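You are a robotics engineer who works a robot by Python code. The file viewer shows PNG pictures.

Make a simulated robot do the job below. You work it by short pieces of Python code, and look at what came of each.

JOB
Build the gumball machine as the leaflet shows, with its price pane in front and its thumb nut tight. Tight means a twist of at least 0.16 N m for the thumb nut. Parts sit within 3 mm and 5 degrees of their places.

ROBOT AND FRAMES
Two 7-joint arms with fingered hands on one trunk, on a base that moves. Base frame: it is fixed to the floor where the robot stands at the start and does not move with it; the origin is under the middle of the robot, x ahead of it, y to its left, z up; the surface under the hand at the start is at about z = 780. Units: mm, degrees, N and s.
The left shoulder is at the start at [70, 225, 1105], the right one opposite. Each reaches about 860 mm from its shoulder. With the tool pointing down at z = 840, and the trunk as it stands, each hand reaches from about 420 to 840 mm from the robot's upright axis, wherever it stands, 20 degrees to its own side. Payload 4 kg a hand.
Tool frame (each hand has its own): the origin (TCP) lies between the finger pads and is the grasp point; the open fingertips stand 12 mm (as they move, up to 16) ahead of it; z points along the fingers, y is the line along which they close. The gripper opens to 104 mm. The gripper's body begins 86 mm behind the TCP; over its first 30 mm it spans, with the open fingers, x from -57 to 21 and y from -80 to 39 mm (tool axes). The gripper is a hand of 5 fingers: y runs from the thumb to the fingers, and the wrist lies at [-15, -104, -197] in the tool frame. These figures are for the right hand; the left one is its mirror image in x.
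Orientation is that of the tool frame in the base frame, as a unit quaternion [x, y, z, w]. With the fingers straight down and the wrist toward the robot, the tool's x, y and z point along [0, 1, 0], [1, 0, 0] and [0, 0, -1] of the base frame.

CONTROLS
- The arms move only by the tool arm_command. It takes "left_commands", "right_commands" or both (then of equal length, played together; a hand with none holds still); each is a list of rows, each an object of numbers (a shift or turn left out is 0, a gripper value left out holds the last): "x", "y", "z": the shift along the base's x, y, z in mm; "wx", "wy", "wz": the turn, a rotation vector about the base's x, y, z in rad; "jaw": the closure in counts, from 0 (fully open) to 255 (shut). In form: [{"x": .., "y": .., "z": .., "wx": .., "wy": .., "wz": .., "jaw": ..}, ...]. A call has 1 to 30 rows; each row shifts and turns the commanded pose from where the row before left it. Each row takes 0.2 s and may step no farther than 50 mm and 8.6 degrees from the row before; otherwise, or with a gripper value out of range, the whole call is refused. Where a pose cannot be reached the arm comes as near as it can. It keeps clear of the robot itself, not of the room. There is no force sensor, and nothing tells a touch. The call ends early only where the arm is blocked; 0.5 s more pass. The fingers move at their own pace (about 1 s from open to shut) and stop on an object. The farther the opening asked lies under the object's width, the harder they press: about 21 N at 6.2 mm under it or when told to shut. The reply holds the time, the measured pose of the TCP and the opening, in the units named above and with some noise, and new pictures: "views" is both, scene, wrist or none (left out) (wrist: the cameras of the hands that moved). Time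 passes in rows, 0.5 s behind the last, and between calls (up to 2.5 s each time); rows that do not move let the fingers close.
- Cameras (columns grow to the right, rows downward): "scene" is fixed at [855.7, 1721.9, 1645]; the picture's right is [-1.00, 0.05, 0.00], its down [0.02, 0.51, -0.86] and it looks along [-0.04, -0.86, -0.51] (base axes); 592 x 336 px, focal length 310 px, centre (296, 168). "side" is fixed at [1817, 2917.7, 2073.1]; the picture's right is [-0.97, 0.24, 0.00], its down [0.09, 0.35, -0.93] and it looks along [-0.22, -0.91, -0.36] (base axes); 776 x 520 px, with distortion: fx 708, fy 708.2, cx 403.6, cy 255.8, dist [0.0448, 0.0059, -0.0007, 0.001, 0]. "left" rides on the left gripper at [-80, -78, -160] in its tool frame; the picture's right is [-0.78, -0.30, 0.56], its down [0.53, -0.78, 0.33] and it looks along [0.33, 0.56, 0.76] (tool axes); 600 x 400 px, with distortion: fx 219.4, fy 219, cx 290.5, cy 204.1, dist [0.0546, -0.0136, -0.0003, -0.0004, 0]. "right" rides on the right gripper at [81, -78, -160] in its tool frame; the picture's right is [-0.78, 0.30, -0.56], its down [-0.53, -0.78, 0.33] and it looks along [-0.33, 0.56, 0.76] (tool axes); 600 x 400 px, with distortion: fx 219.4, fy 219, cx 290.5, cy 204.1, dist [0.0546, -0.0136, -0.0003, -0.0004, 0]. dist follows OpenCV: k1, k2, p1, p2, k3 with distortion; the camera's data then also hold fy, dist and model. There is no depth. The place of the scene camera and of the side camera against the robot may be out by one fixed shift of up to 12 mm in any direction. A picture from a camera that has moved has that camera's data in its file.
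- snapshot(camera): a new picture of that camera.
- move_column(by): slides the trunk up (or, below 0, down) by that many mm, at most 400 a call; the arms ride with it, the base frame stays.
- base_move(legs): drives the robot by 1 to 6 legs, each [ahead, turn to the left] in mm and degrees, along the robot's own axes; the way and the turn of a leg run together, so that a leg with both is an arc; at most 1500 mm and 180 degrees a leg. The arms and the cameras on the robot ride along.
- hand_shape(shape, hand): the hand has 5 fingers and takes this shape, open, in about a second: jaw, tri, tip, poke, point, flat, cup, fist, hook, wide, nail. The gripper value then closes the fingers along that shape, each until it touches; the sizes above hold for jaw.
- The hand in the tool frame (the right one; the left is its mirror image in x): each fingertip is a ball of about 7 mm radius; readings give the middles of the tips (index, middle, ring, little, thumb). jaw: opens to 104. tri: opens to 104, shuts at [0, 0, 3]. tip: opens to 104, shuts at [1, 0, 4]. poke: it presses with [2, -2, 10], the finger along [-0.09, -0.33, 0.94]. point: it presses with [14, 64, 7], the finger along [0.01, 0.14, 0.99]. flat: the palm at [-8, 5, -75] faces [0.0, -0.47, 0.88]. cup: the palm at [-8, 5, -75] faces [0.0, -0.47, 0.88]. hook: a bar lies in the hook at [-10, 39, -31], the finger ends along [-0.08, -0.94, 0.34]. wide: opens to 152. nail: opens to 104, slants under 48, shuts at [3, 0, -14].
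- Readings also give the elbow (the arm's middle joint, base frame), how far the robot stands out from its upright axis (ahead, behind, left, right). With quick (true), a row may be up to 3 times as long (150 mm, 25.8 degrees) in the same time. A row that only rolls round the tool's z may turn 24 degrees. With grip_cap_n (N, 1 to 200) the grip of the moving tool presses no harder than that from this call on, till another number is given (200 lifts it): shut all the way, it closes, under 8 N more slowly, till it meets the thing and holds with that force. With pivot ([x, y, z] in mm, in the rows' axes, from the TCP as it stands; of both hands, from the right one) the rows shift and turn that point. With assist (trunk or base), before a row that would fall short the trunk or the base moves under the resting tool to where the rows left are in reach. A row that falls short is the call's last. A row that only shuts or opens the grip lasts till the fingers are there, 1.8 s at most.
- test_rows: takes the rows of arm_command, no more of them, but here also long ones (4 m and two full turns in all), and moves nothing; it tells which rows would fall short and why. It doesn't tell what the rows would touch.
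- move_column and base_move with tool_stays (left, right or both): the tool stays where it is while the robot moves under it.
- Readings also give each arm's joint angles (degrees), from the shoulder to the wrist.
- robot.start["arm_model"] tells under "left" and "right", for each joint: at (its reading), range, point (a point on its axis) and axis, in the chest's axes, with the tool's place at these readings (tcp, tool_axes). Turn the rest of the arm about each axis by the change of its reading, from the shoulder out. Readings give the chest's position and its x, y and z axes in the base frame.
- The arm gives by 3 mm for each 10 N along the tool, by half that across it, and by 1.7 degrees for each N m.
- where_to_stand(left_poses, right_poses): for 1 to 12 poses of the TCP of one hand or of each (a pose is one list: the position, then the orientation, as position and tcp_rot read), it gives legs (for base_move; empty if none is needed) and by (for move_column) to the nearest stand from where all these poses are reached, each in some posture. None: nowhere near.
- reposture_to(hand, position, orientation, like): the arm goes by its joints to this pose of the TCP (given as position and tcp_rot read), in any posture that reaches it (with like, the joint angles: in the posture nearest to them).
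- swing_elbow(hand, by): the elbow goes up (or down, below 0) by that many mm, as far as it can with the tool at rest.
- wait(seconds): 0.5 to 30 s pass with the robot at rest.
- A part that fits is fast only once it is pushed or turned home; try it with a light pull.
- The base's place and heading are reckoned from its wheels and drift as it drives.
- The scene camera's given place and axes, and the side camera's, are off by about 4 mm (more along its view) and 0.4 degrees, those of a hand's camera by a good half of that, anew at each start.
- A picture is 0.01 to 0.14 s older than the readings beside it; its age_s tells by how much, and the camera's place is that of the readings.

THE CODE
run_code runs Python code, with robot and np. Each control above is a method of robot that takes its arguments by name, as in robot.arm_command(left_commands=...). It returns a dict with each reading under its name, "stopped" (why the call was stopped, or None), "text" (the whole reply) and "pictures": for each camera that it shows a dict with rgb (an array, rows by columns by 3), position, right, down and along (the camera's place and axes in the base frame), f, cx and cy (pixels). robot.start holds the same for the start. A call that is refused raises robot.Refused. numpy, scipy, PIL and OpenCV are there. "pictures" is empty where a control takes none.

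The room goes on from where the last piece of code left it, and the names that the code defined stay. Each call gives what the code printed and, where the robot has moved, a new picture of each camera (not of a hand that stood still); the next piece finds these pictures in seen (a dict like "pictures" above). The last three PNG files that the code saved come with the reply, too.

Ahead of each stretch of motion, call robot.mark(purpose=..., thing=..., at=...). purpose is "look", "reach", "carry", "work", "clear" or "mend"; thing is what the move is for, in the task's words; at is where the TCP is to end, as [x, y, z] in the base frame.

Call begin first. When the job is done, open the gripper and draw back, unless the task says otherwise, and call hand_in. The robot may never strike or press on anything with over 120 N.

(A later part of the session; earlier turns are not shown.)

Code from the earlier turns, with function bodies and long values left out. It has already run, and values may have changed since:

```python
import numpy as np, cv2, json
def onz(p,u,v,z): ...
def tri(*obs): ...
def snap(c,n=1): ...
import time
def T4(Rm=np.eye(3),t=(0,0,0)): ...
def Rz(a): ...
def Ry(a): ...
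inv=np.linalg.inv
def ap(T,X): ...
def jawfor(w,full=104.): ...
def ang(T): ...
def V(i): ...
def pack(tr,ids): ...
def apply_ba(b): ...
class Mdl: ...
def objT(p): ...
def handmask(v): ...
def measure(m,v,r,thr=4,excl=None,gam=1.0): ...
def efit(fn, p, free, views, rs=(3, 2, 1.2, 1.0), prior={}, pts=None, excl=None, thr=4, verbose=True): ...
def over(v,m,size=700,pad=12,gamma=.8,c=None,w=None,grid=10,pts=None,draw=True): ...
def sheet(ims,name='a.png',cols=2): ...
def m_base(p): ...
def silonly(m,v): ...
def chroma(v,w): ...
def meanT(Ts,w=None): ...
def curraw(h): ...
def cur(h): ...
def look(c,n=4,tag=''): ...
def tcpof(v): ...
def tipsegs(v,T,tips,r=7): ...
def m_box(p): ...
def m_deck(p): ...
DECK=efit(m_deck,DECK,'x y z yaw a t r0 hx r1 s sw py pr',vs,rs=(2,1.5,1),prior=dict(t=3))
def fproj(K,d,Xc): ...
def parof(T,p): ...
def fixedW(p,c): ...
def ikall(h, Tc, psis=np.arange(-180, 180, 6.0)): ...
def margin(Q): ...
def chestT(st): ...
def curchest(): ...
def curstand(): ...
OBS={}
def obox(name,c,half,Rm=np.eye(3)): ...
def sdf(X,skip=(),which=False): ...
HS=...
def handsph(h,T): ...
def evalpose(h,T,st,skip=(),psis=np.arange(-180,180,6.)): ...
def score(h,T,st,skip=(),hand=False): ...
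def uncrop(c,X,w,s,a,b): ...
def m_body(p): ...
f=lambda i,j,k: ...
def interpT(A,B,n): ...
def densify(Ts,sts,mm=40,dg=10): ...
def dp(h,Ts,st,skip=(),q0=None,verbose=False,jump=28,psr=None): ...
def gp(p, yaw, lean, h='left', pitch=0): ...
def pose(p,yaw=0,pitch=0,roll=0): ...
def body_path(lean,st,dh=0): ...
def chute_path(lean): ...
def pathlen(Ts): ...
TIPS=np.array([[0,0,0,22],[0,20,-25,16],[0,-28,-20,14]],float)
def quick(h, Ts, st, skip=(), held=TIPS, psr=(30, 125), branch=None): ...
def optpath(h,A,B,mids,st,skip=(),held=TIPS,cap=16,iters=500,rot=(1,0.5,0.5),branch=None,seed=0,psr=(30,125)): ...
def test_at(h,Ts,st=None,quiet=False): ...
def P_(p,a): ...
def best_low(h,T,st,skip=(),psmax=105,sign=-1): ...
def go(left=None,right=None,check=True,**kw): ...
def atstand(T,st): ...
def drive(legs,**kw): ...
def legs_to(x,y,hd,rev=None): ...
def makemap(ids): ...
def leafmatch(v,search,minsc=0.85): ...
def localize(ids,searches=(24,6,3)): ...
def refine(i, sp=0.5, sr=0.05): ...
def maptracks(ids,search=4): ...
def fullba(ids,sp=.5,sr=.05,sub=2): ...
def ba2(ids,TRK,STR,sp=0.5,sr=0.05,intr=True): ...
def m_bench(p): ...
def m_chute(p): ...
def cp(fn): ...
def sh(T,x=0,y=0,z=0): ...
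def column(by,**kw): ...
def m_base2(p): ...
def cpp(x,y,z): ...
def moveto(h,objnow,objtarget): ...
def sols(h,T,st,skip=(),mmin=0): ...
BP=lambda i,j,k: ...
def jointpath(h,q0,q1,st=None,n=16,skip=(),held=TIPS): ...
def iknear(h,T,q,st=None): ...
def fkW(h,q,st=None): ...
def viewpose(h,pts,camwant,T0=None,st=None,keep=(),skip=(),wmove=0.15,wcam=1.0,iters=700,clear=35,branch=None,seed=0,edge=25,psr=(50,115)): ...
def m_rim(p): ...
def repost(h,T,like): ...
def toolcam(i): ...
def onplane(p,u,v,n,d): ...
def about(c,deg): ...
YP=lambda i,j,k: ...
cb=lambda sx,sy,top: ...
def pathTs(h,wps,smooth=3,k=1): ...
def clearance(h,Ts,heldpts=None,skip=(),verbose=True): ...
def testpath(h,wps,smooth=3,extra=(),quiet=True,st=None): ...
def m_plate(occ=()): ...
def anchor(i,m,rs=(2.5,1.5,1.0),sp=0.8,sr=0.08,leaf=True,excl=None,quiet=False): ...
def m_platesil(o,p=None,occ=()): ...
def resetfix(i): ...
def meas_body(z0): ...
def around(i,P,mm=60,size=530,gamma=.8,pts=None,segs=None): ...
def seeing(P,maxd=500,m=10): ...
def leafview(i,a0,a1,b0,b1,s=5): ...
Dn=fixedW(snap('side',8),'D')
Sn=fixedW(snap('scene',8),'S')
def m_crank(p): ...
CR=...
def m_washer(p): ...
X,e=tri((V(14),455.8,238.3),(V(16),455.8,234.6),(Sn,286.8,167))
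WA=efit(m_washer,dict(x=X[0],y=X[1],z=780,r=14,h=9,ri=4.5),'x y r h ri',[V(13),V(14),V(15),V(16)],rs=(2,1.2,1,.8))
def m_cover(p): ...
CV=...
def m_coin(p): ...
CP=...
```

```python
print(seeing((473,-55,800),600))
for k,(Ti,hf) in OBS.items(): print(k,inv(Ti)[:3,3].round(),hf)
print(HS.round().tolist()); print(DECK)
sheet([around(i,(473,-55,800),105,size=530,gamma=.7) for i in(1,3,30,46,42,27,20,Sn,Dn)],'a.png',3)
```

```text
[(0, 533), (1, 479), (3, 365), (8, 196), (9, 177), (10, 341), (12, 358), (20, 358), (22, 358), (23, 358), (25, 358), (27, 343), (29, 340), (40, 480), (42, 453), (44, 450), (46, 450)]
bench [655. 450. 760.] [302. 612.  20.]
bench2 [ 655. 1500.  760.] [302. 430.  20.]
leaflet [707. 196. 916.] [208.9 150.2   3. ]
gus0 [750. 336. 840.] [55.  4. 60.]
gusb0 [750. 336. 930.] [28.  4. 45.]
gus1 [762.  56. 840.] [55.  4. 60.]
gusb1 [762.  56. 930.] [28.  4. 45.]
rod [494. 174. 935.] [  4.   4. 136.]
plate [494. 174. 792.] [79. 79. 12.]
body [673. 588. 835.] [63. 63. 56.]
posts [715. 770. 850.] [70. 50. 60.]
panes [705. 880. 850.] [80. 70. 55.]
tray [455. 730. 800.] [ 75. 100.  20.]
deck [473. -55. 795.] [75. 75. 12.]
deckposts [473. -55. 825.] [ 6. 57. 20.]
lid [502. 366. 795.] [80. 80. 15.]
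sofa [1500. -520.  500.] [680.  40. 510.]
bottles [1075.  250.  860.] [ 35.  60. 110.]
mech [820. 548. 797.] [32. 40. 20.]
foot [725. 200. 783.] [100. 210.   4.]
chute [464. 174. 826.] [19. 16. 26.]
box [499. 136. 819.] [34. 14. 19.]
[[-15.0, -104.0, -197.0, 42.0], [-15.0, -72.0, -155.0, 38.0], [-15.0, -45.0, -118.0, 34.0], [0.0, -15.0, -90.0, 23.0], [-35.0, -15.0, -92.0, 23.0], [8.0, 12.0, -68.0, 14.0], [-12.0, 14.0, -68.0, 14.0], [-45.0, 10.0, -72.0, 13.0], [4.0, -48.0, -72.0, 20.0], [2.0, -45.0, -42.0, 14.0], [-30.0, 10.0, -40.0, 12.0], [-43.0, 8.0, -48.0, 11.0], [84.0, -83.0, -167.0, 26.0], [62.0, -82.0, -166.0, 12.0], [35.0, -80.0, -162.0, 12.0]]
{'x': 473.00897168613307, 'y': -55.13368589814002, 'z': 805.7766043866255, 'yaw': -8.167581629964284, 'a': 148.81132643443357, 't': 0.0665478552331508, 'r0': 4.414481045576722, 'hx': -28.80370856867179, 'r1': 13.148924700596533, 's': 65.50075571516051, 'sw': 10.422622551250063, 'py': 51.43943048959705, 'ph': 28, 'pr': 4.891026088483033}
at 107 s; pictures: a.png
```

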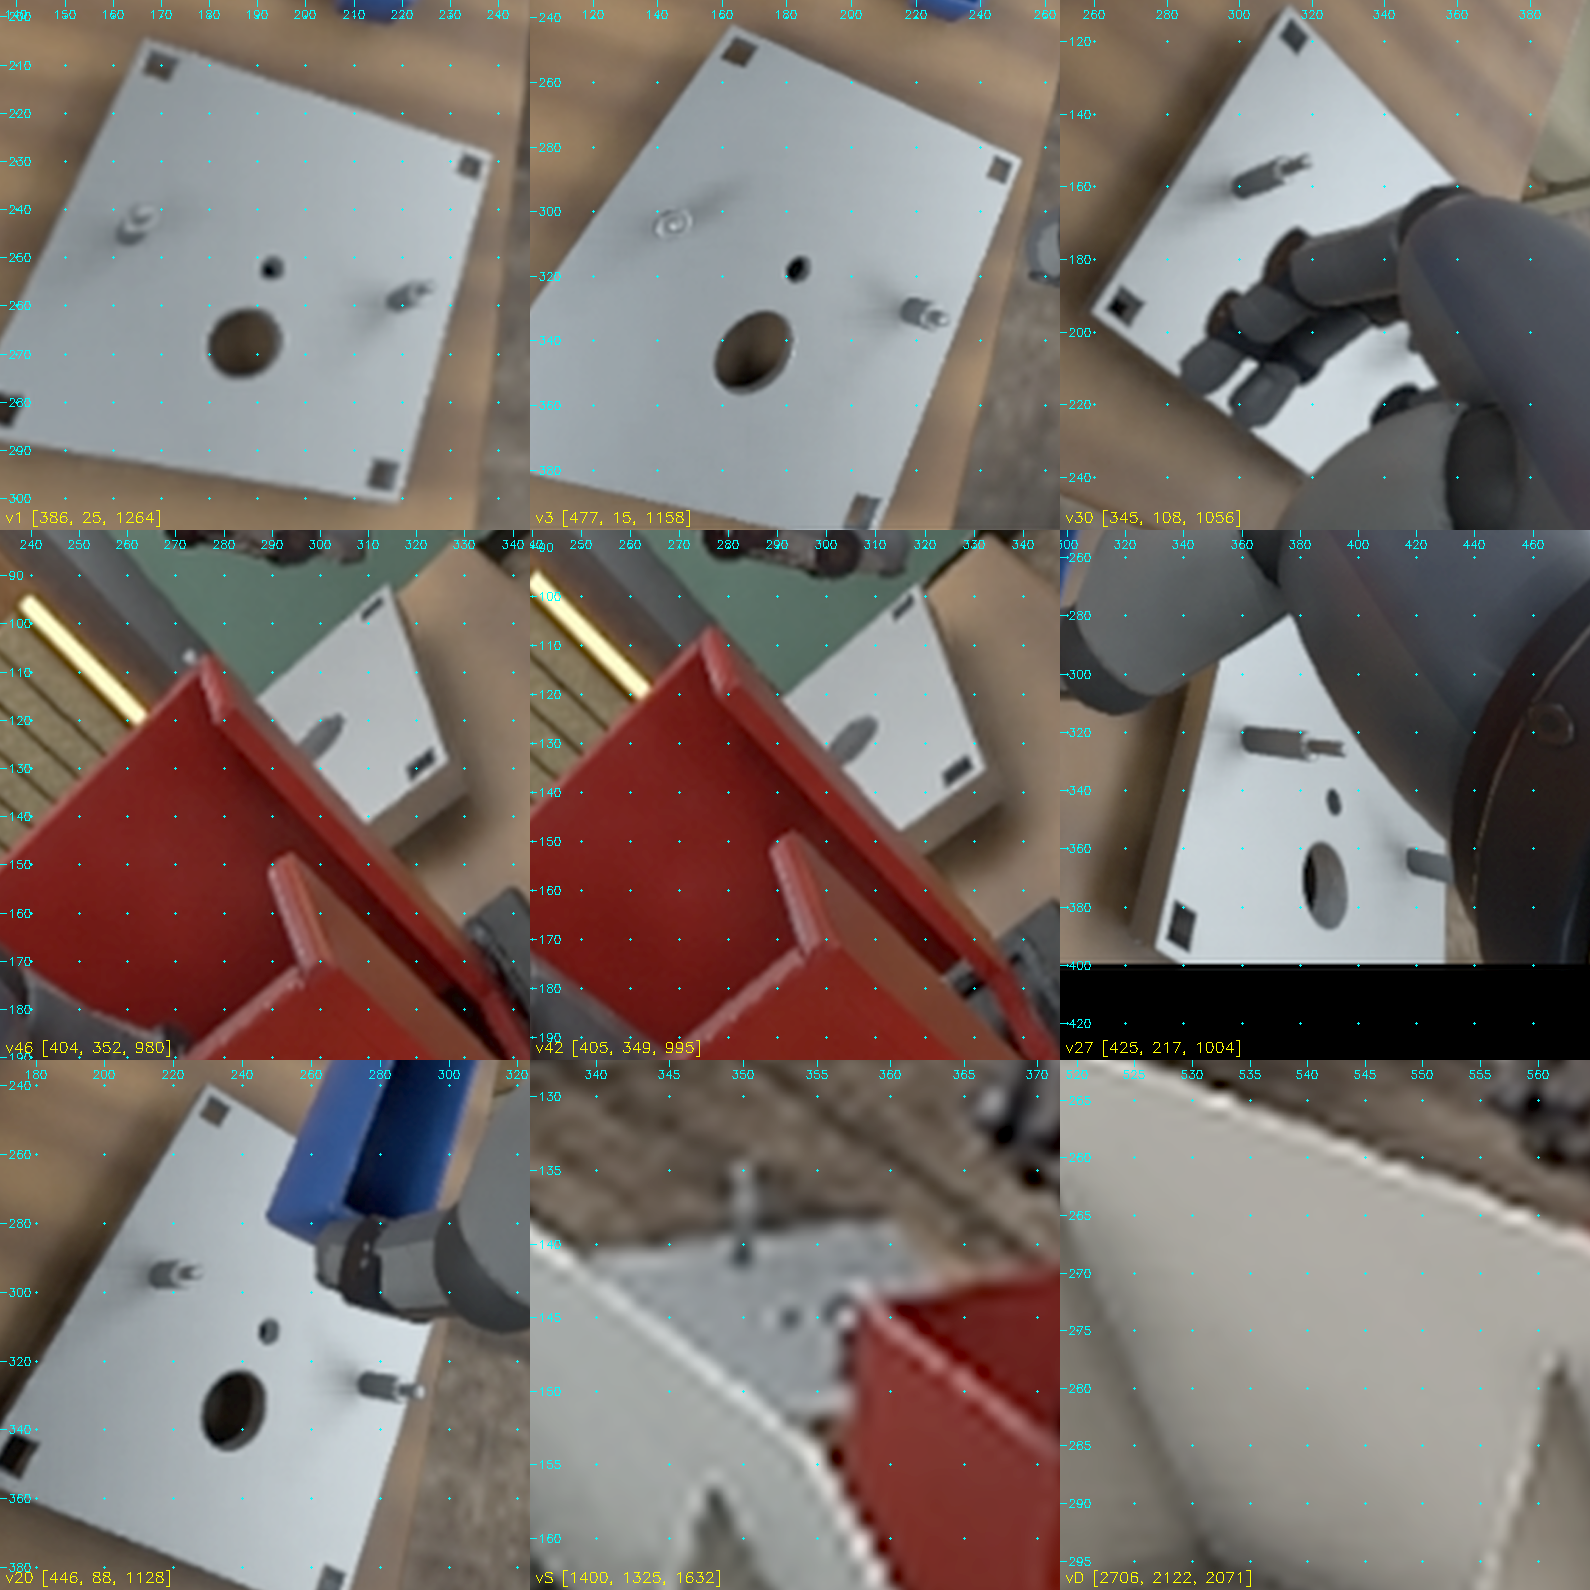

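```python
DK=efit(m_deck,dict(DECK,t=13,ph=22),'x y z yaw a t ph py pr',[V(i) for i in(1,3,20,27,29,30,40,42,46)],rs=(2,1.5,1,.8),excl=['pin'])
def m_wheel(p):
    m=Mdl();m.T=objT(p);r=p['r'];h=p['h'];H=p['H']
    m.circ((0,0,h),r,48,tag='top');m.circ((0,0,0),r,48,tag='bot');m.sil((0,0,0),(0,0,h),r,3,'sil');m.cyl(0,0,r,0,h)
    m.circ((0,0,H),p['rh'],24,tag='hub');m.circ((0,0,H),p['ri'],12,tag='hole');m.cyl(0,0,p['rh'],h,H);m.sil((0,0,h),(0,0,H),p['rh'],3,'hubsil')
    for k in range(3):
        a=np.radians(180+120*k);m.circ((p['pc']*np.cos(a),p['pc']*np.sin(a),h),p['pr'],20,tag='pocket')
    return m.fin()
c=onz(V(28),232.5,337.5,803);print(c,[ (onz(V(28),a,b,794)-c).round(1) for a,b in((223.3,322.5),(254,333.5),(224.8,362.5))])
def m_brush(p):
    # bar along y, bristles toward -x ; origin under the middle hole at the bar's bottom
    m=Mdl();m.T=objT(p);m.box(-p['w']/2,p['w']/2,-p['L']/2,p['L']/2,0,p['t'],12,2,tag='bar')
    m.circ((0,0,p['t']),p['ri'],10,tag='hole')
    for j in(-1,1):m.circ((0,j*p['py'],p['t']),p['rp'],8,tag='pin')
    return m.fin()
for nm,ob in dict(mid=[(3,272.5,139.5),(5,308.7,152.2),(8,313,101.6),(9,324.8,94.2),(30,405,25.5)],far=[(3,272,121.7),(5,310,130.7),(8,314.5,81.7),(9,326.2,73.5),(30,407.8,2)],near=[(3,272.7,158.3),(5,307.3,175.8),(8,312,124.7),(9,323.3,117),(30,402.3,49.8)],br=[(3,255.5,135),(5,289,145),(8,293,90.5)]).items():
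    X,e=tri(*[(V(i),a,b) for i,a,b in ob]);print(nm,X.round(1),e)
sheet([over(V(i),m_deck(DK),size=530,pad=8) for i in(46,27,30)]+[around(i,(452,538,790),60) for i in(18,19,21,26,Sn,Dn)],'a.png',3)
```

```text
x=471.92(0.03) y=-55.65(0.04) z=803.03(0.09) yaw=-8.24(0.03) a=149.30(0.08) t=14.02(0.15) ph=46.58(30.00) py=51.66(0.15) pr=4.89(0.07)
   n/medres: [(1, 169, 0.14), (3, 152, 0.11), (20, 132, 0.11), (27, 78, 0.3), (29, 74, 0.33), (30, 79, 0.08), (40, 97, 0.28), (42, 94, 0.32), (46, 85, 0.37)]
[456.7 546.5 803. ] [array([-8.7, 25.6, -9. ]), array([28.5, -6.6, -9. ]), array([-17.9, -22.3,  -9. ])]
mid [ 858.1 -106.3  789.3] [0.6, 0.1, 0.6, 0.4, 0.3]
far [908.4 -92.5 789.4] [0.5, 0.4, 0.3, 0.1, 0.4]
near [ 808.  -120.1  789.3] [0.4, 0.2, 0.5, 0.4, 0.2]
br [842.8 -67.5 787.7] [1.2, 0.9, 1.4]
at 107 s; pictures: a.png
```

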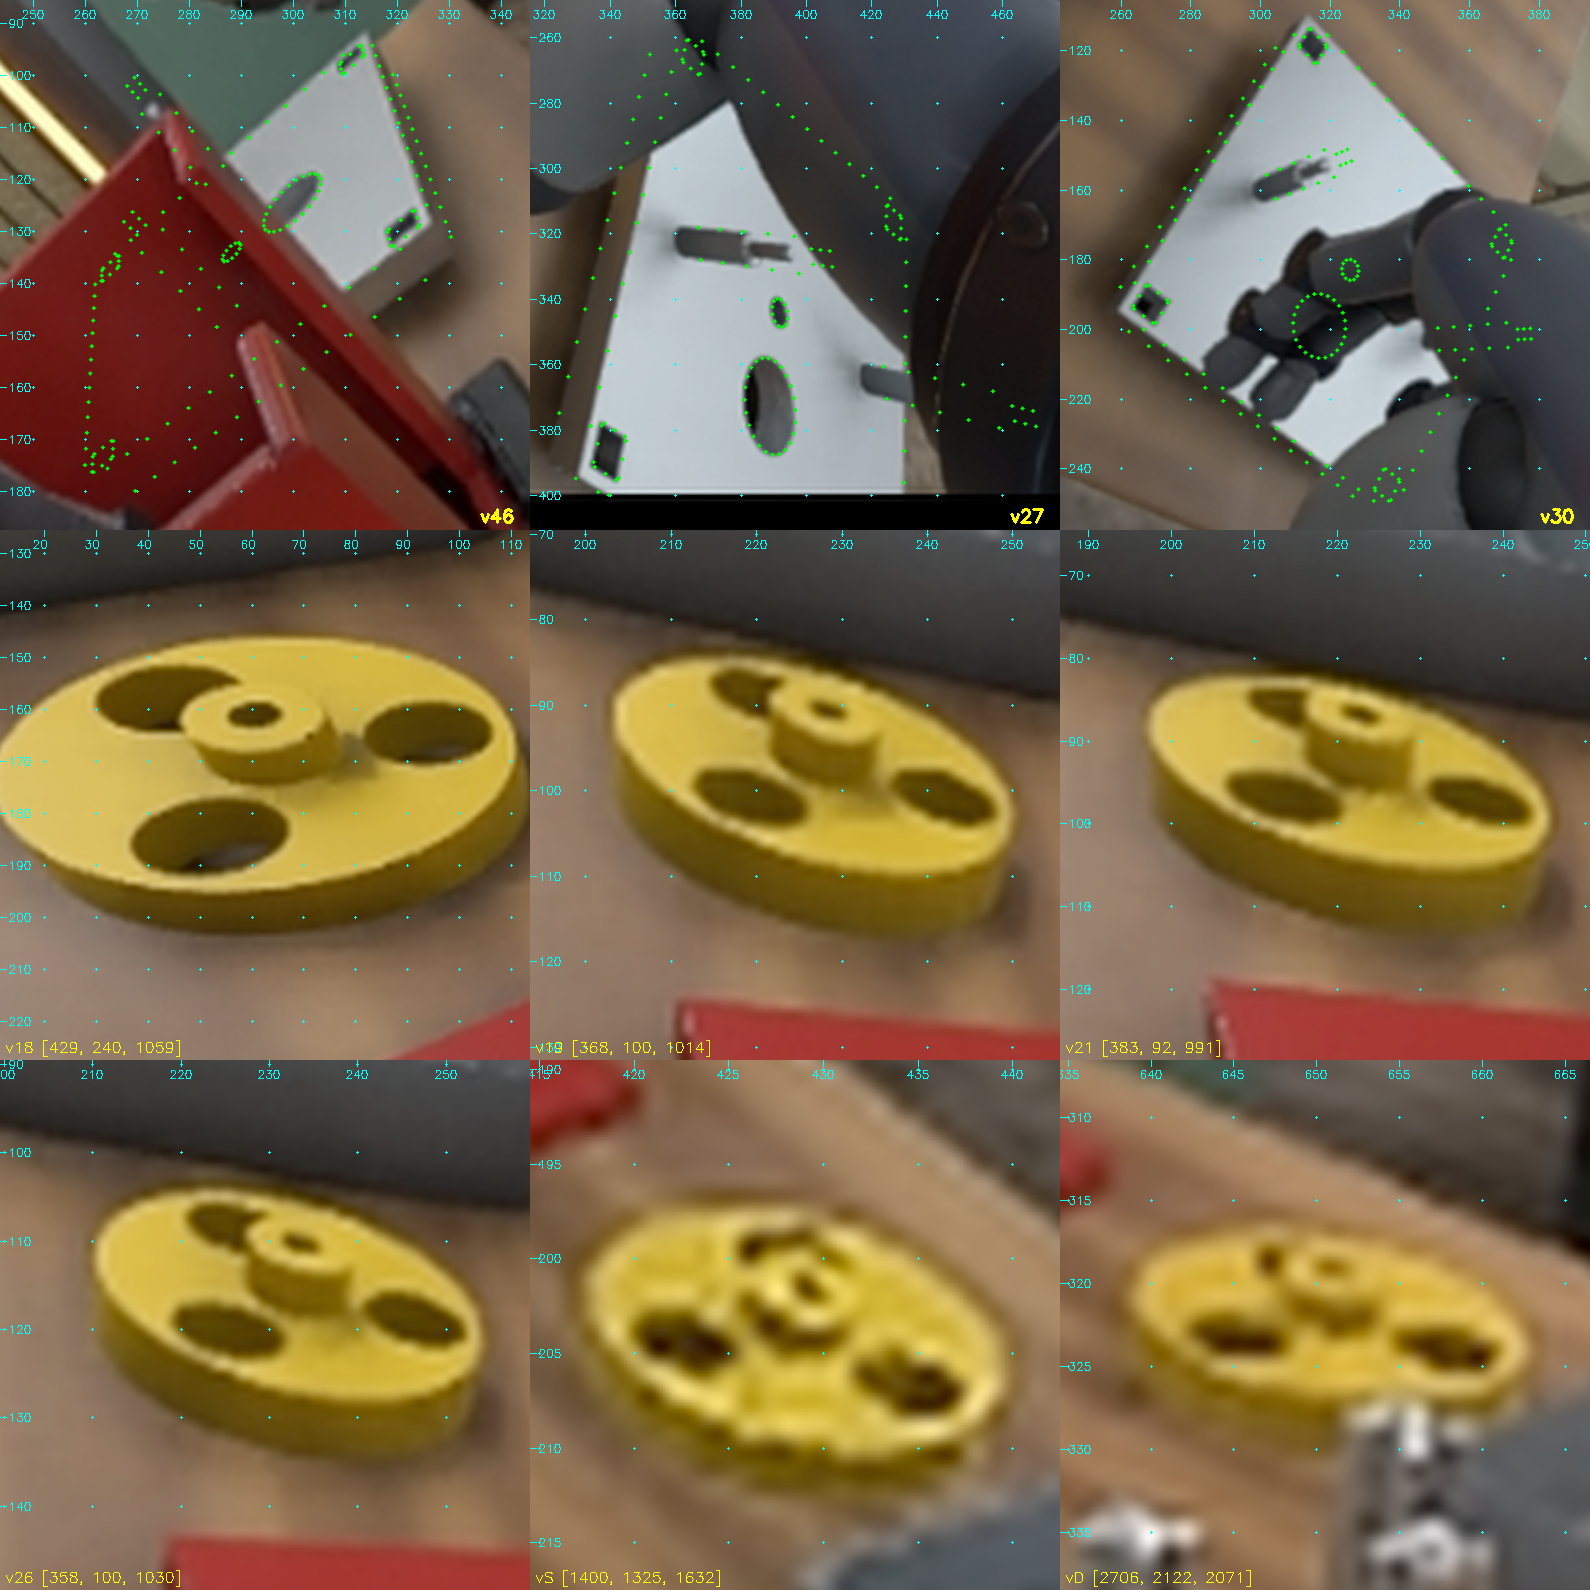

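```python
DK['ph']=25
WH=efit(m_wheel,dict(x=456.7,y=546.5,z=780,yaw=50,r=45,h=15,H=25,rh=12.5,ri=4.5,pc=29,pr=12),'x y yaw r h H rh ri pc pr',[V(i) for i in(18,19,21,26,28)],rs=(2.5,1.5,1,.8))
BR_=efit(m_brush,dict(x=858.1,y=-106.3,z=781,yaw=-74.6,w=20,L=118,t=8,ri=4.5,py=52,rp=2.5),'x y z yaw w L t ri py rp',[V(i) for i in(3,5,8,9,30)],rs=(2,1.2,1,.8),prior=dict(t=2))
sheet([over(V(i),m_wheel(WH),size=530,pad=8) for i in(18,26,28)]+[over(V(i),m_brush(BR_),size=530,pad=8) for i in(3,8,9)],'a.png',3)
for k in('chute','box','body','mech','deck'):OBS.pop(k,None)
obox('body',(494.2,174.3,852),(63,63,55));obox('mech',(813.6,541.5,793),(27,37.5,13),Rz(-29.5));obox('deck',(472,-55.6,792),(75,75,12),Rz(-8.2))
obox('cover',(722,-92,802),(18,37,22));obox('wheel',(456.7,546.5,792),(42,42,13))
t0=time.time();print(score('right',pose([730,-84,819],-2.5,8),(85,50,40,1250),skip=('cover',)),time.time()-t0)
```

```text
x=457.79(0.03) y=545.10(0.06) yaw=49.08(0.14) r=43.96(0.04) h=15.84(0.07) H=27.64(0.10) rh=11.52(0.07) ri=4.29(0.10) pc=28.00(0.07) pr=12.03(0.05)
   n/medres: [(18, 171, 0.16), (19, 163, 0.16), (21, 163, 0.27), (26, 164, 0.16), (28, 169, 0.18)]
x=858.47(0.37) y=-106.44(0.12) z=780.73(0.31) yaw=-74.59(0.12) w=23.79(0.20) L=118.72(0.35) t=8.32(0.18) ri=3.91(0.15) py=52.26(0.19) rp=2.59(0.13)
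   n/medres: [(3, 95, 0.17), (5, 83, 0.17), (8, 90, 0.17), (9, 94, 0.31), (30, 72, 0.2)]
(34.6, {'q': array([-14.,  19.,  26., 109.,   4., -63.,  28.]), 'ps': np.float64(30.0), 'm': np.float64(35.0), 'ce': np.float64(85.0), 'cs': np.float64(146.0), 'ch': 46}) 0.0029213428497314453
at 107 s; pictures: a.png
```

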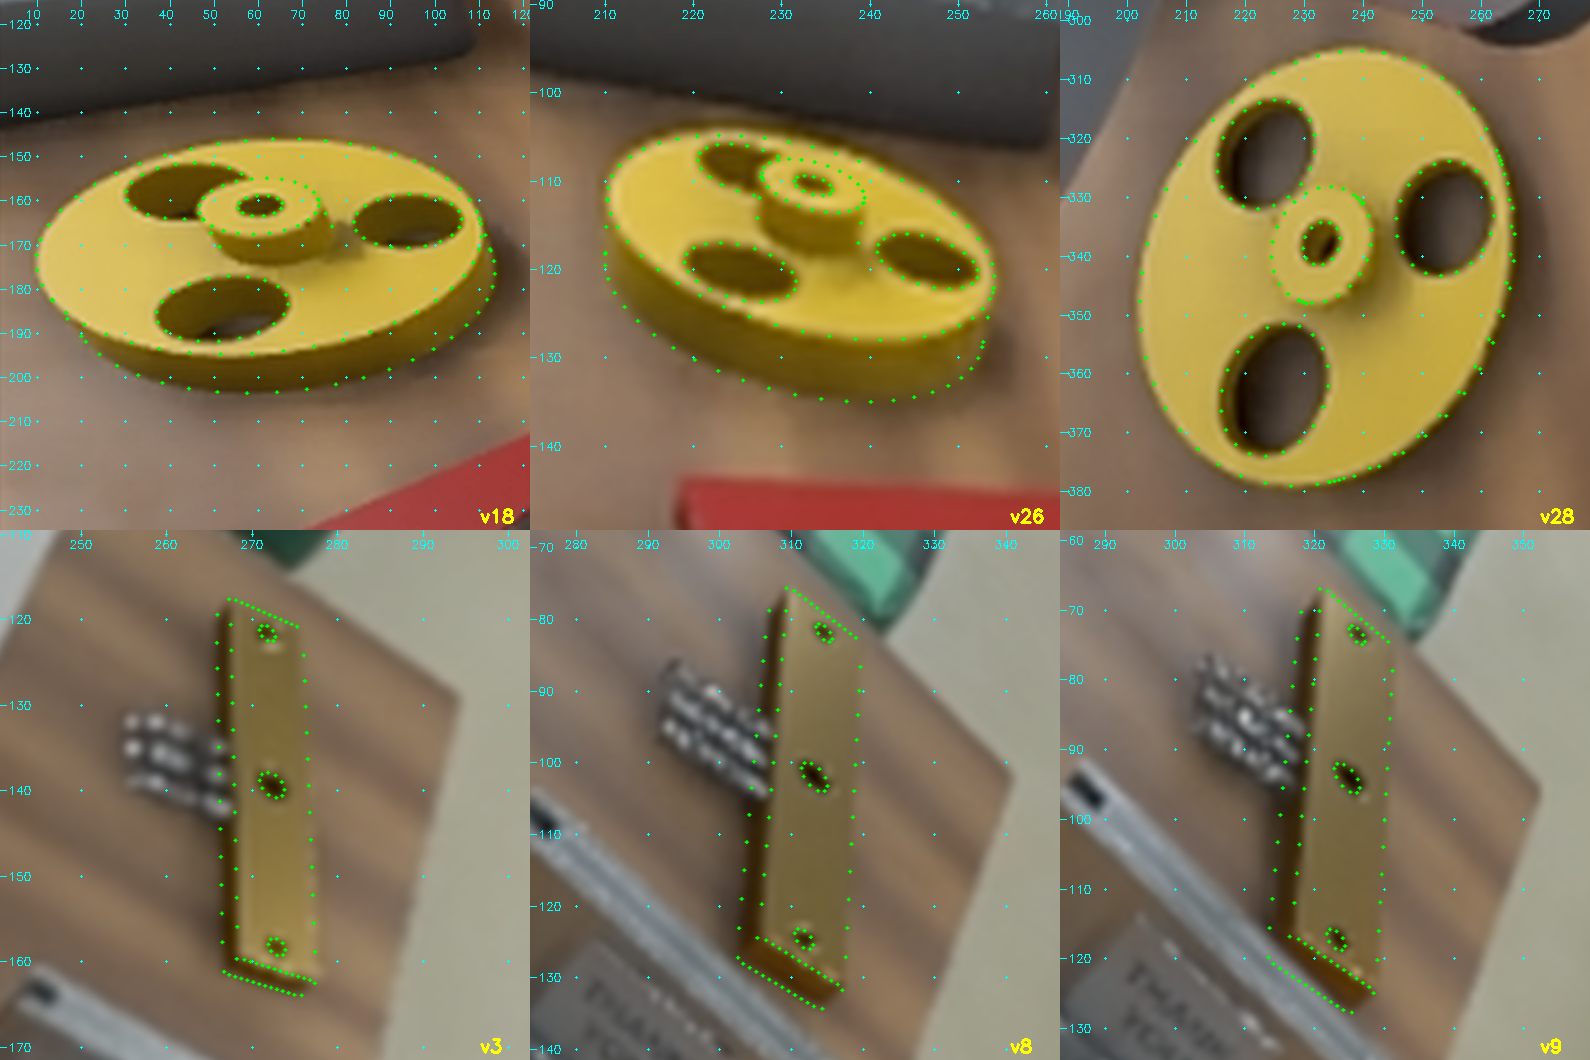

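```python
TMB=T4(Rz(-0.1),(494.2,174.3,797.6))   # body frame as seated
XW=-60.2  # wall mid-plane
TCV=TMB@T4(t=(XW,0,11.1));TCP_=TMB@T4(t=(XW,0,11.1+44))
def coinT(p): return objT(p)@(T4(Ry(90)) if p.get('lying') else np.eye(4))
# cover grasp
gcv=lambda T:T@pose([0,8,39],0,8)
# coin grasp (left), in the plate frame: z_tool=+x, y_tool=+z ; lean about y_tool
def gcoin(T,lean=0,yo=-8): return T@T4(np.array([[0,0,1],[1,0,0],[0,1,0.]]),(-3,yo,26.8))@T4(Ry(lean))
# crank: origin hub face, z hub->bar, bar along y
def gcrank(T,lean): return T@gp([0,4,20],0,lean,'right')
SP=ap(TCP_,np.array([[-5.5,0,24.]]))[0];print('spindle root',SP)
TCR=T4(Ry(-90),SP)
print(TCR[:3,:3].round(2), gcrank(TCR,30)[:3,:3].round(2), gcoin(TCP_,20)[:3,:3].round(2), ang(gcoin(coinT(CP))),gcoin(coinT(CP))[:3,3])
TDK=TMB@T4(t=(0,0,109.3+14))
gdk=lambda T,h:T@gp([0,51.7*(1 if h=='left' else -1),20],-15 if h=='left' else 15,20,h)
def bestz(h,Ts,st3,skip,zs=(900,1000,1100,1200,1300,1400)):
    sc=[min(quick(h,Ts,(*st3,z),skip,TIPS[:1],(20,125))) for z in zs];return int(max(sc)),zs[int(np.argmax(sc))]
tasks=dict(cvpick=('right',[gcv(objT(CV))]*2,('cover',)),cvput=('right',[sh(gcv(TCV),z=110),gcv(TCV)],('body','rod','plate')),
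 cpput=('left',[sh(gcoin(TCP_,0),z=65),sh(gcoin(TCP_,0),z=15)],('body','plate')),cpput20=('left',[sh(gcoin(TCP_,-20),z=65),sh(gcoin(TCP_,-20),z=15)],('body','plate')),
 crpick=('right',[gcrank(objT(CR),30)]*2,('bench',)),crput=('right',[gcrank(TCR,30)]*2,('body','plate')),
 dkL=('left',[gdk(objT(DK),'left'),sh(gdk(TDK,'left'),z=185),gdk(TDK,'left')],('deck','deckposts','rod','body')),dkR=('right',[gdk(objT(DK),'right'),sh(gdk(TDK,'right'),z=185),gdk(TDK,'right')],('deck','deckposts','rod','body')))
print(list(tasks))
for st3 in [(100,50,40),(100,-50,40),(100,-100,45),(100,-150,50),(100,-200,55),(100,-100,30),(100,-150,35),(100,-250,45),(50,-100,45),(0,100,0),(-80,100,0),(-80,50,15),(0,0,20),(0,-50,25)]:
    print(st3,[bestz(h,Ts,st3,sk) for h,Ts,sk in tasks.values()])
```

```text
spindle root [428.5 174.4 876.7]
[[ 0. -0. -1.]
 [ 0.  1. -0.]
 [ 1.  0.  0.]] [[-0.5  0.   0.9]
 [ 0.9  0.   0.5]
 [ 0.   1.  -0. ]] [[-0.3  0.   0.9]
 [ 0.9  0.   0.3]
 [ 0.   1.   0. ]] [-29.5   0.    0. ] [809.6 534.5 802.9]
['cvpick', 'cvput', 'cpput', 'cpput20', 'crpick', 'crput', 'dkL', 'dkR']
(100, 50, 40) [(11, 900), (8, 1400), (15, 1300), (24, 1200), (16, 900), (0, 1300), (9, 1200), (-11, 1400)]
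(100, -50, 40) [(11, 900), (15, 1400), (24, 1200), (24, 1100), (16, 900), (6, 1200), (14, 900), (0, 1400)]
(100, -100, 45) [(11, 900), (16, 1400), (24, 1100), (24, 1100), (16, 900), (8, 1200), (14, 900), (4, 1400)]
(100, -150, 50) [(11, 900), (17, 1400), (24, 1100), (24, 1000), (16, 900), (9, 1200), (14, 1000), (8, 1400)]
(100, -200, 55) [(11, 900), (18, 1400), (24, 1000), (24, 900), (16, 900), (11, 1200), (14, 1100), (12, 1400)]
(100, -100, 30) [(11, 900), (10, 1400), (24, 1200), (24, 1200), (16, 1000), (15, 1200), (14, 900), (14, 1400)]
(100, -150, 35) [(11, 900), (8, 1100), (24, 1200), (24, 1100), (16, 1000), (15, 1200), (14, 900), (14, 1400)]
(100, -250, 45) [(11, 900), (7, 1100), (24, 1000), (24, 900), (8, 1000), (6, 900), (14, 1100), (14, 1300)]
(50, -100, 45) [(11, 900), (19, 1400), (24, 1100), (24, 1000), (16, 1000), (19, 1200), (14, 1000), (8, 1400)]
(0, 100, 0) [(11, 900), (22, 1400), (24, 1200), (24, 1200), (-78, 1000), (19, 1000), (14, 900), (14, 900)]
(-80, 100, 0) [(11, 900), (24, 1000), (24, 1100), (24, 1100), (-102, 1000), (19, 900), (14, 900), (14, 900)]
(-80, 50, 15) [(11, 900), (28, 1100), (24, 1000), (24, 1000), (-86, 1000), (19, 1000), (14, 1000), (14, 900)]
(0, 0, 20) [(11, 900), (21, 1400), (24, 1100), (24, 1100), (-59, 1000), (19, 1000), (14, 900), (14, 1400)]
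(0, -50, 25) [(11, 900), (18, 1400), (24, 1100), (24, 1100), (-57, 1000), (19, 1000), (14, 900), (14, 1400)]
at 107 s; pictures: none, as the robot has not moved
```

```python
def armscore(h,T,st,skip=(),psr=(20,130),ret=False):
    e=evalpose(h,T,st,skip,np.arange(psr[0],psr[1],8.))
    if e is None: return (-99,None) if ret else -99
    s=np.minimum(np.minimum(e['m'],e['ce']/1.5),e['cs']/1.5)
    s=np.minimum(s,(e['Q'][:,3]-12)*0.8)
    i=s.argmax()
    return (int(s[i]),dict(q=e['Q'][i].round().astype(int).tolist(),ps=int(e['ps'][i]),m=int(e['m'][i]),ce=int(e['ce'][i]),cs=int(e['cs'][i]),ch=int(e['ch']),E=e['E'][i].round().astype(int).tolist())) if ret else s[i]
def bz(h,Ts,st3,skip=(),zs=(950,1050,1150,1250,1350,1440),psr=(20,130)):
    return [int(min(armscore(h,T,(*st3,z),skip,psr) for T in Ts)) for z in zs]
gwh=T4(t=(457.8,545.1,788))@gp([0,0,0],0,0,'left')
tasks['whpick']=('left',[gwh],('wheel',))
for st3 in [(100,-100,35),(80,-130,38),(50,-100,45),(60,-150,45),(100,-150,40),(100,-200,45),(60,-200,45)]:
    print(st3)
    for k,(h,Ts,sk) in tasks.items(): print('    ',k,bz(h,Ts,st3,sk))
```

```text
(100, -100, 35)
     cvpick [23, 23, 29, 40, 52, 42]
     cvput [5, 11, 11, 10, 12, 12]
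     cpput [0, 12, 28, 45, 29, -99]
     cpput20 [8, 18, 34, 40, 22, -99]
     crpick [24, 21, 3, -99, -99, -99]
     crput [-8, -28, -4, 13, -99, -99]
     dkL [30, 31, 36, 34, 30, 22]
     dkR [-99, -99, -99, 5, 11, 16]
     whpick [47, 46, 40, 27, -99, -99]
(80, -130, 38)
     cvpick [27, 27, 33, 43, 52, 38]
     cvput [6, 12, 12, 12, 14, 10]
     cpput [7, 18, 34, 45, 22, -99]
     cpput20 [16, 26, 40, 40, 8, -99]
     crpick [13, 8, -99, -99, -99, -99]
     crput [2, -19, -1, 16, -99, -99]
     dkL [27, 34, 33, 31, 26, 17]
     dkR [-99, -99, -99, 7, 16, 21]
     whpick [32, 31, 23, -99, -99, -99]
(50, -100, 45)
     cvpick [25, 25, 31, 43, 57, 40]
     cvput [6, 13, 18, 18, 18, 20]
     cpput [16, 26, 41, 35, 7, -99]
     cpput20 [24, 33, 40, 36, -99, -99]
     crpick [14, 9, -99, -99, -99, -99]
     crput [-5, -16, 0, 20, 0, -99]
     dkL [10, 18, 18, 16, 10, -99]
     dkR [-99, -99, -99, 6, 8, 13]
     whpick [23, 22, 10, -99, -99, -99]
(60, -150, 45)
     cvpick [27, 28, 33, 44, 53, 38]
     cvput [6, 13, 18, 17, 18, 15]
     cpput [18, 28, 42, 39, 2, -99]
     cpput20 [27, 36, 40, 36, -99, -99]
     crpick [10, 4, -99, -99, -99, -99]
     crput [2, -17, 0, 19, -99, -99]
     dkL [-99, 25, 24, 22, 16, -1]
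     dkR [-99, -99, -99, 7, 15, 20]
     whpick [-99, -99, -99, -99, -99, -99]
(100, -150, 40)
     cvpick [24, 24, 30, 39, 48, 41]
     cvput [4, 11, 11, 11, 11, 6]
     cpput [7, 18, 33, 45, 22, -99]
     cpput20 [16, 26, 40, 40, 7, -99]
     crpick [24, 21, 3, -99, -99, -99]
     crput [0, -27, -2, 13, -99, -99]
     dkL [25, 35, 36, 34, 29, 20]
     dkR [-99, -99, -99, 6, 16, 21]
     whpick [28, 27, 17, -99, -99, -99]
(100, -200, 45)
     cvpick [21, 25, 30, 37, 46, 39]
     cvput [4, 11, 11, 12, 11, 0]
     cpput [16, 26, 41, 44, 9, -99]
     cpput20 [27, 36, 40, 36, -99, -99]
     crpick [22, 19, -99, -99, -99, -99]
     crput [2, -26, 0, 8, -99, -99]
     dkL [-99, 30, 35, 32, 26, 15]
     dkR [-99, -99, -99, 7, 22, 26]
     whpick [-99, -99, -99, -99, -99, -99]
(60, -200, 45)
     cvpick [26, 30, 36, 42, 51, 32]
     cvput [7, 13, 15, 15, 14, 2]
     cpput [22, 32, 47, 40, -99, -99]
     cpput20 [33, 40, 40, 29, -99, -99]
     crpick [-99, -99, -99, -99, -99, -99]
     crput [9, -12, 6, 12, -99, -99]
     dkL [-99, 19, 29, 26, 19, -99]
     dkR [-99, -99, -99, 10, 25, 29]
     whpick [-99, -99, -99, -99, -99, -99]
at 107 s; pictures: none, as the robot has not moved
```

```python
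for st3 in [(90,-120,37),(-30,-130,30)]:
  print(st3)
  for k in('cvput','crput','crpick','dkR','cpput'):
    h,Ts,sk=tasks[k]
    for z in dict(cvput=(1250,1400),crput=(950,1250),crpick=(1000,),dkR=(1400,),cpput=(1250,))[k]:
        for T in Ts[:2] if k in('cvput','dkR') else Ts[:1]: print(k,z,T[:3,3].round(),armscore(h,T,(*st3,z),sk,ret=True))
st3=(90,-120,37)
for lean in(15,30,45,60):
    print('lean',lean,bz('right',[gcrank(objT(CR),lean)],st3,('bench',),zs=(900,950,1000,1050,1100)),bz('right',[gcrank(TCR,lean)],st3,('body',),zs=(800,900,1000,1100,1200,1250,1300)), bz('right',[gcrank(TCR@T4(Rz(180)),lean)],st3,('body',),zs=(800,900,1000,1100,1200,1250,1300,1400)))
```

```text
(90, -120, 37)
cvput 1250 [434. 182. 958.] (11, {'q': [99, -7, -117, 100, 68, -98, 147], 'ps': 116, 'm': 11, 'ce': 318, 'cs': 188, 'ch': 198, 'E': [503, -16, 1289]})
cvput 1250 [434. 182. 848.] (13, {'q': [77, -6, -118, 90, 48, -101, 144], 'ps': 100, 'm': 13, 'ce': 211, 'cs': 188, 'ch': 89, 'E': [503, -27, 1166]})
cvput 1400 [434. 182. 958.] (14, {'q': [68, -5, -115, 85, 38, -101, 140], 'ps': 92, 'm': 14, 'ce': 314, 'cs': 188, 'ch': 198, 'E': [493, -41, 1269]})
cvput 1400 [434. 182. 848.] (14, {'q': [36, -5, -90, 64, -2, -93, 119], 'ps': 52, 'm': 14, 'ce': 211, 'cs': 126, 'ch': 89, 'E': [409, -104, 1137]})
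crput 950 [409. 178. 877.] (-2, {'q': [18, 2, -70, 116, -102, -70, 68], 'ps': 20, 'm': 21, 'ce': -3, 'cs': 46, 'ch': 29, 'E': [363, -187, 638]})
crput 1250 [409. 178. 877.] (14, {'q': [16, -1, -83, 58, -109, -100, 117], 'ps': 28, 'm': 14, 'ce': 43, 'cs': 33, 'ch': 29, 'E': [338, -182, 933]})
crpick 1000 [905.  91. 800.] (19, {'q': [69, 23, -13, 36, 49, -67, 4], 'ps': 20, 'm': 23, 'ce': 47, 'cs': 300, 'ch': 24, 'E': [589, -182, 907]})
dkR 1400 [ 465. -107.  823.] (36, {'q': [-29, 31, -27, 108, -29, -41, 97], 'ps': 44, 'm': 36, 'ce': 184, 'cs': 84, 'ch': 58, 'E': [279, -463, 1141]})
dkR 1400 [ 494.  123. 1126.] (16, {'q': [57, 33, -76, 128, 24, -97, 110], 'ps': 68, 'm': 16, 'ce': 318, 'cs': 185, 'ch': 271, 'E': [574, -243, 1248]})
cpput 1250 [431. 166. 944.] (50, {'q': [10, 32, -63, 92, 42, 60, -20], 'ps': 52, 'm': 50, 'ce': 91, 'cs': 129, 'ch': 82, 'E': [-37, 265, 967]})
(-30, -130, 30)
cvput 1250 [434. 182. 958.] (18, {'q': [87, 0, -106, 85, 48, -96, 120], 'ps': 100, 'm': 18, 'ce': 308, 'cs': 256, 'ch': 198, 'E': [418, -108, 1226]})
cvput 1250 [434. 182. 848.] (18, {'q': [62, 0, -95, 75, 22, -95, 111], 'ps': 76, 'm': 18, 'ce': 203, 'cs': 224, 'ch': 89, 'E': [384, -125, 1095]})
cvput 1400 [434. 182. 958.] (17, {'q': [55, -2, -90, 69, 13, -92, 108], 'ps': 68, 'm': 17, 'ce': 310, 'cs': 201, 'ch': 198, 'E': [360, -129, 1210]})
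cvput 1400 [434. 182. 848.] (8, {'q': [44, -11, -88, 43, 2, -74, 109], 'ps': 60, 'm': 8, 'ce': 211, 'cs': 143, 'ch': 89, 'E': [296, -109, 1169]})
crput 950 [409. 178. 877.] (23, {'q': [27, 5, -60, 107, -92, -60, 81], 'ps': 28, 'm': 23, 'ce': 42, 'cs': 113, 'ch': 29, 'E': [283, -220, 659]})
crput 1250 [409. 178. 877.] (15, {'q': [29, -3, -89, 46, -96, -95, 131], 'ps': 52, 'm': 15, 'ce': 63, 'cs': 98, 'ch': 29, 'E': [262, -178, 963]})
crpick 1000 [905.  91. 800.] (-99, None)
dkR 1400 [ 465. -107.  823.] (49, {'q': [-6, 34, -32, 94, -6, -38, 79], 'ps': 52, 'm': 49, 'ce': 184, 'cs': 170, 'ch': 58, 'E': [220, -446, 1119]})
dkR 1400 [ 494.  123. 1126.] (38, {'q': [68, 32, -79, 105, 34, -75, 97], 'ps': 76, 'm': 38, 'ce': 401, 'cs': 274, 'ch': 271, 'E': [456, -291, 1293]})
cpput 1250 [431. 166. 944.] (46, {'q': [31, 27, -79, 78, 63, 69, -26], 'ps': 68, 'm': 46, 'ce': 91, 'cs': 196, 'ch': 82, 'E': [-12, 295, 992]})
lean 15 [10, 9, 9, 7, 5] [0, -6, -21, -21, 10, 5, -99] [-99, -99, -99, -99, -99, -2, -2, -99]
lean 30 [17, 19, 19, 15, 8] [6, 0, -6, -20, 16, 14, 9] [-99, -99, -99, -99, -99, -99, -99, -99]
lean 45 [13, 14, 11, 1, -99] [9, 2, -13, -11, 7, 14, 17] [-99, -99, -99, -99, -99, -99, -99, -99]
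lean 60 [7, 3, -99, -99, -99] [-15, -15, -16, -12, -10, -7, -7] [-99, -99, -99, -99, -99, -99, -99, -99]
at 107 s; pictures: none, as the robot has not moved
```

```python
for x in(70,100):
  for y in(-80,0,80,160):
    for hd in(25,35,45,55):
        st3=(x,y,hd)
        print(st3,'cvpick',bz(*tasks['cvpick'][:2],st3,('cover',),zs=(1250,1350)),'cvput',bz(*tasks['cvput'][:2],st3,tasks['cvput'][2],zs=(1150,1250,1350,1440)),'crpick',bz(*tasks['crpick'][:2],st3,('bench',),zs=(1000,1100,1200)),'cpput',bz(*tasks['cpput'][:2],st3,('body',),zs=(1150,1250,1350)))
```

```text
(70, -80, 25) cvpick [48, 49] cvput [10, 9, 10, 7] crpick [-99, -99, -99] cpput [26, 46, 30]
(70, -80, 35) cvpick [44, 56] cvput [15, 15, 15, 17] crpick [8, -99, -99] cpput [31, 44, 25]
(70, -80, 45) cvpick [38, 54] cvput [17, 17, 17, 17] crpick [26, 19, -99] cpput [37, 37, 16]
(70, -80, 55) cvpick [33, 50] cvput [15, 15, 15, 17] crpick [35, 30, 14] cpput [36, 28, -99]
(70, 0, 25) cvpick [47, 54] cvput [15, 14, 15, 18] crpick [-99, -99, -99] cpput [27, 38, 27]
(70, 0, 35) cvpick [40, 57] cvput [15, 14, 15, 16] crpick [20, 10, -99] cpput [32, 38, 23]
(70, 0, 45) cvpick [35, 52] cvput [8, 12, 13, 13] crpick [31, 25, 5] cpput [37, 31, 15]
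(70, 0, 55) cvpick [32, 43] cvput [0, 5, 10, 12] crpick [35, 30, 19] cpput [30, 24, 3]
(70, 80, 25) cvpick [45, 55] cvput [7, 11, 13, 19] crpick [-99, -99, -99] cpput [24, 23, 15]
(70, 80, 35) cvpick [39, 56] cvput [0, 4, 9, 16] crpick [23, 15, -99] cpput [20, 20, 13]
(70, 80, 45) cvpick [36, 49] cvput [-99, -1, 6, 14] crpick [26, 21, 6] cpput [12, 12, 5]
(70, 80, 55) cvpick [35, 35] cvput [-99, -99, 4, 13] crpick [24, 20, 9] cpput [7, 7, -99]
(70, 160, 25) cvpick [46, 54] cvput [-99, -1, 10, 25] crpick [-99, -99, -99] cpput [1, 2, 2]
(70, 160, 35) cvpick [43, 57] cvput [-99, -99, 5, 20] crpick [12, 5, -99] cpput [-5, -5, -27]
(70, 160, 45) cvpick [39, 39] cvput [-99, -99, 1, 17] crpick [14, 8, -99] cpput [-15, -15, -99]
(70, 160, 55) cvpick [34, 34] cvput [-99, -99, -2, 14] crpick [11, 7, -7] cpput [-23, -23, -99]
(100, -80, 25) cvpick [44, 53] cvput [7, 7, 7, 6] crpick [-99, -99, -99] cpput [23, 44, 31]
(100, -80, 35) cvpick [38, 53] cvput [11, 12, 11, 14] crpick [26, 19, -99] cpput [28, 45, 30]
(100, -80, 45) cvpick [32, 49] cvput [15, 16, 17, 16] crpick [37, 32, 18] cpput [33, 41, 23]
(100, -80, 55) cvpick [28, 45] cvput [14, 15, 15, 15] crpick [43, 39, 28] cpput [39, 33, 13]
(100, 0, 25) cvpick [41, 57] cvput [10, 11, 10, 14] crpick [18, 8, -99] cpput [24, 29, 26]
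(100, 0, 35) cvpick [34, 51] cvput [14, 14, 14, 14] crpick [33, 27, 9] cpput [28, 33, 26]
(100, 0, 45) cvpick [30, 47] cvput [8, 11, 12, 12] crpick [39, 35, 24] cpput [28, 28, 21]
(100, 0, 55) cvpick [27, 37] cvput [0, 5, 9, 9] crpick [39, 35, 29] cpput [20, 20, 13]
(100, 80, 25) cvpick [39, 56] cvput [5, 10, 11, 15] crpick [23, 16, -99] cpput [6, 6, 12]
(100, 80, 35) cvpick [34, 51] cvput [0, 4, 8, 11] crpick [32, 27, 14] cpput [3, 3, 13]
(100, 80, 45) cvpick [31, 46] cvput [-99, -1, 6, 8] crpick [33, 29, 20] cpput [-6, -6, 10]
(100, 80, 55) cvpick [30, 33] cvput [-99, -99, 4, 6] crpick [31, 27, 19] cpput [-12, -12, 2]
(100, 160, 25) cvpick [41, 57] cvput [-99, -99, 6, 16] crpick [17, 11, -99] cpput [-16, -15, 0]
(100, 160, 35) cvpick [37, 52] cvput [-99, -99, 3, 11] crpick [21, 17, 4] cpput [-21, -21, -9]
(100, 160, 45) cvpick [36, 36] cvput [-99, -99, 0, 3] crpick [21, 17, 8] cpput [-30, -29, -30]
(100, 160, 55) cvpick [29, 30] cvput [-99, -99, -99, -1] crpick [18, 14, 6] cpput [-39, -39, -99]
at 107 s; pictures: none, as the robot has not moved
```

```python
Tgc=gcoin(coinT(CP),0,-5);Tgc=sh(Tgc,z=0.5);print(Tgc[:3,3],ang(Tgc))
Tc=cur('left')
WL=[(sh(Tc,z=45,y=2),25,None),(sh(Tc,z=85,y=10),30,None),(pose([560,380,960],-60,15),45,jawfor(40)),(pose([690,510,930],-35,8),45,jawfor(72)),(sh(Tgc,z=60,x=-8),42,None),(sh(Tgc,z=25),25,None),(Tgc,14,None)]
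ok,Ts=testpath('left',WL,quiet=False,extra=[sh(Tgc,z=60)])
clearance('left',Ts,TIPS[:,:3],skip=('mech',))
for T in Ts[::3]: print(T[:3,3].round(),armscore('left',T,curstand(),('mech',),psr=(60,130),ret=True))
```

```text
[811.1 537.1 803.4] [-29.5   0.    0. ]
left every row is in reach
hand [-15, -14, -2, 24, 50, 71, 96, 126, 125, 106, 88, 85, 89, 87, 92, 109, 91, 82, 66, 55, 51]
held [-15, -15, -3, 1, 21, 47, 76, 107, 138, 121, 94, 79, 82, 96, 114, 99, 77, 55, 38, 27, 23]
[487. 235. 850.] (18, {'q': [-28, 42, 7, 126, 73, -51, -45], 'ps': 60, 'm': 18, 'ce': 139, 'cs': 169, 'ch': -14, 'E': [325, 643, 1007]})
[487. 239. 901.] (11, {'q': [-28, 45, 14, 132, 75, -56, -38], 'ps': 60, 'm': 11, 'ce': 148, 'cs': 170, 'ch': 24, 'E': [337, 650, 1019]})
[519. 303. 946.] (7, {'q': [-39, 40, 36, 136, 79, -61, -33], 'ps': 60, 'm': 7, 'ce': 174, 'cs': 186, 'ch': 96, 'E': [289, 671, 1030]})
[579. 398. 955.] (12, {'q': [-45, 35, 53, 131, 79, -61, -26], 'ps': 60, 'm': 12, 'ce': 194, 'cs': 235, 'ch': 105, 'E': [249, 678, 1037]})
[672. 491. 933.] (30, {'q': [56, 117, -95, 113, 110, -7, -22], 'ps': 124, 'm': 30, 'ce': 209, 'cs': 333, 'ch': 88, 'E': [368, 713, 1303]})
[775. 530. 879.] (42, {'q': [-24, 53, 39, 85, 68, -59, -20], 'ps': 60, 'm': 42, 'ce': 148, 'cs': 300, 'ch': 109, 'E': [383, 658, 1052]})
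[811. 537. 818.] (44, {'q': [-10, 54, 25, 68, 69, -53, -27], 'ps': 60, 'm': 56, 'ce': 113, 'cs': 301, 'ch': 65, 'E': [419, 628, 1044]})
at 107 s; pictures: scene, side
```

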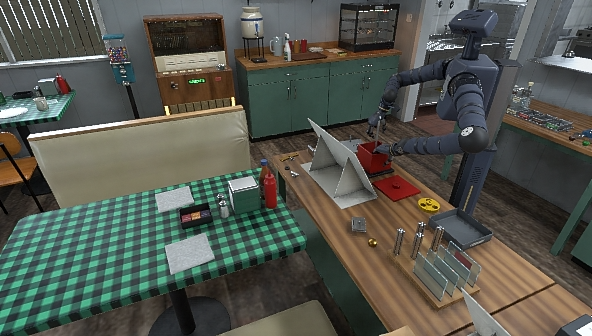

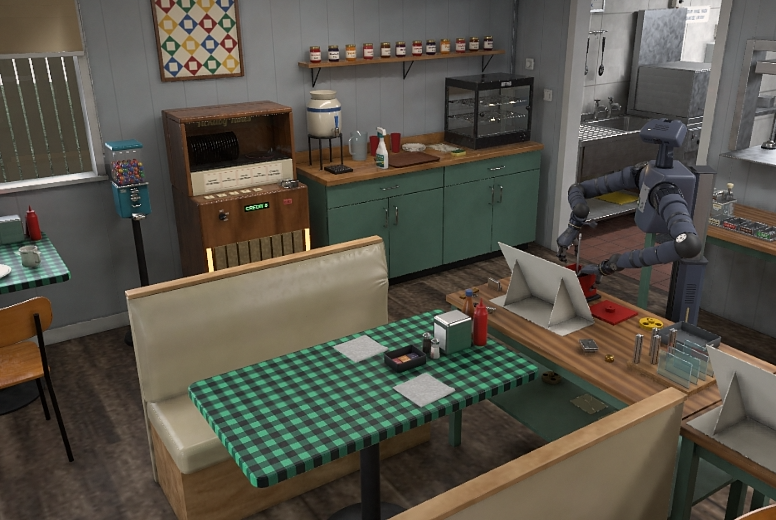

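```python
WL=[(sh(Tc,z=50,y=1),25,None),(sh(Tc,z=100,y=4),30,None),(pose([560,380,965],-60,15),45,jawfor(40)),(pose([690,510,930],-35,8),45,jawfor(72)),(sh(Tgc,z=60,x=-8),42,None),(sh(Tgc,z=25),25,None),(Tgc,14,None)]
Ts=pathTs('left',WL);print([(T[:3,3]-Tc[:3,3]).round().tolist() for T in Ts[:8]])
S0_=curstand();SR_=(80,-60,45,S0_[3])
def rob2W(T,st): return T4(Rz(st[2]),(st[0],st[1],0))@T
def W2rob(T,st): return inv(T4(Rz(st[2]),(st[0],st[1],0)))@T
Tins=gcoin(TCP_,0,-5)
for nm,Tw in dict(a=pose([250,290,960],0,70),b=pose([260,300,930],-10,60),c=pose([240,260,960],0,90)).items():
    Tr=W2rob(Tw,SR_);Tnow=rob2W(Tr,S0_);print(nm,Tr[:3,3].round(),Tnow[:3,3].round(),ang(Tnow).round(),armscore('left',Tw,SR_,ret=True))
    seq=[sh(Tc,z=100),pose([560,380,965],-60,15),pose([690,510,930],-35,8),Tgc,sh(Tgc,z=70),pose([620,500,960],-35,30),Tnow,sh(Tins,z=75,x=-60),sh(Tins,z=70),sh(Tins,z=15),sh(Tins,z=20,x=-60)]
    test_at('left',seq,[None]*7+[SR_]*4)
```

```text
[[-0.0, 0.0, 0.0], [-0.0, 0.0, 6.0], [-0.0, 0.0, 24.0], [-0.0, 1.0, 50.0], [0.0, 3.0, 77.0], [6.0, 16.0, 97.0], [20.0, 44.0, 104.0], [37.0, 76.0, 108.0]]
a [368. 127. 960.] [422. 145. 960.] [-85.  70.   0.] (21, {'q': [-32, 5, 11, 122, 120, -53, -101], 'ps': 20, 'm': 21, 'ce': 314, 'cs': 63, 'ch': 205, 'E': [-161, 60, 942]})
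left every row is in reach
b [382. 127. 930.] [433. 136. 930.] [-95.  60.   0.] (26, {'q': [-23, 7, 13, 118, 106, -62, -86], 'ps': 20, 'm': 26, 'ce': 306, 'cs': 76, 'ch': 186, 'E': [-141, 104, 923]})
left every row is in reach
c [339. 113. 960.] [391. 152. 960.] [-85.  90.   0.] (34, {'q': [-31, 20, -9, 109, -15, 59, 34], 'ps': 36, 'm': 34, 'ce': 277, 'cs': 57, 'ch': 191, 'E': [-211, 126, 956]})
left every row is in reach
at 107 s; pictures: scene, side
```

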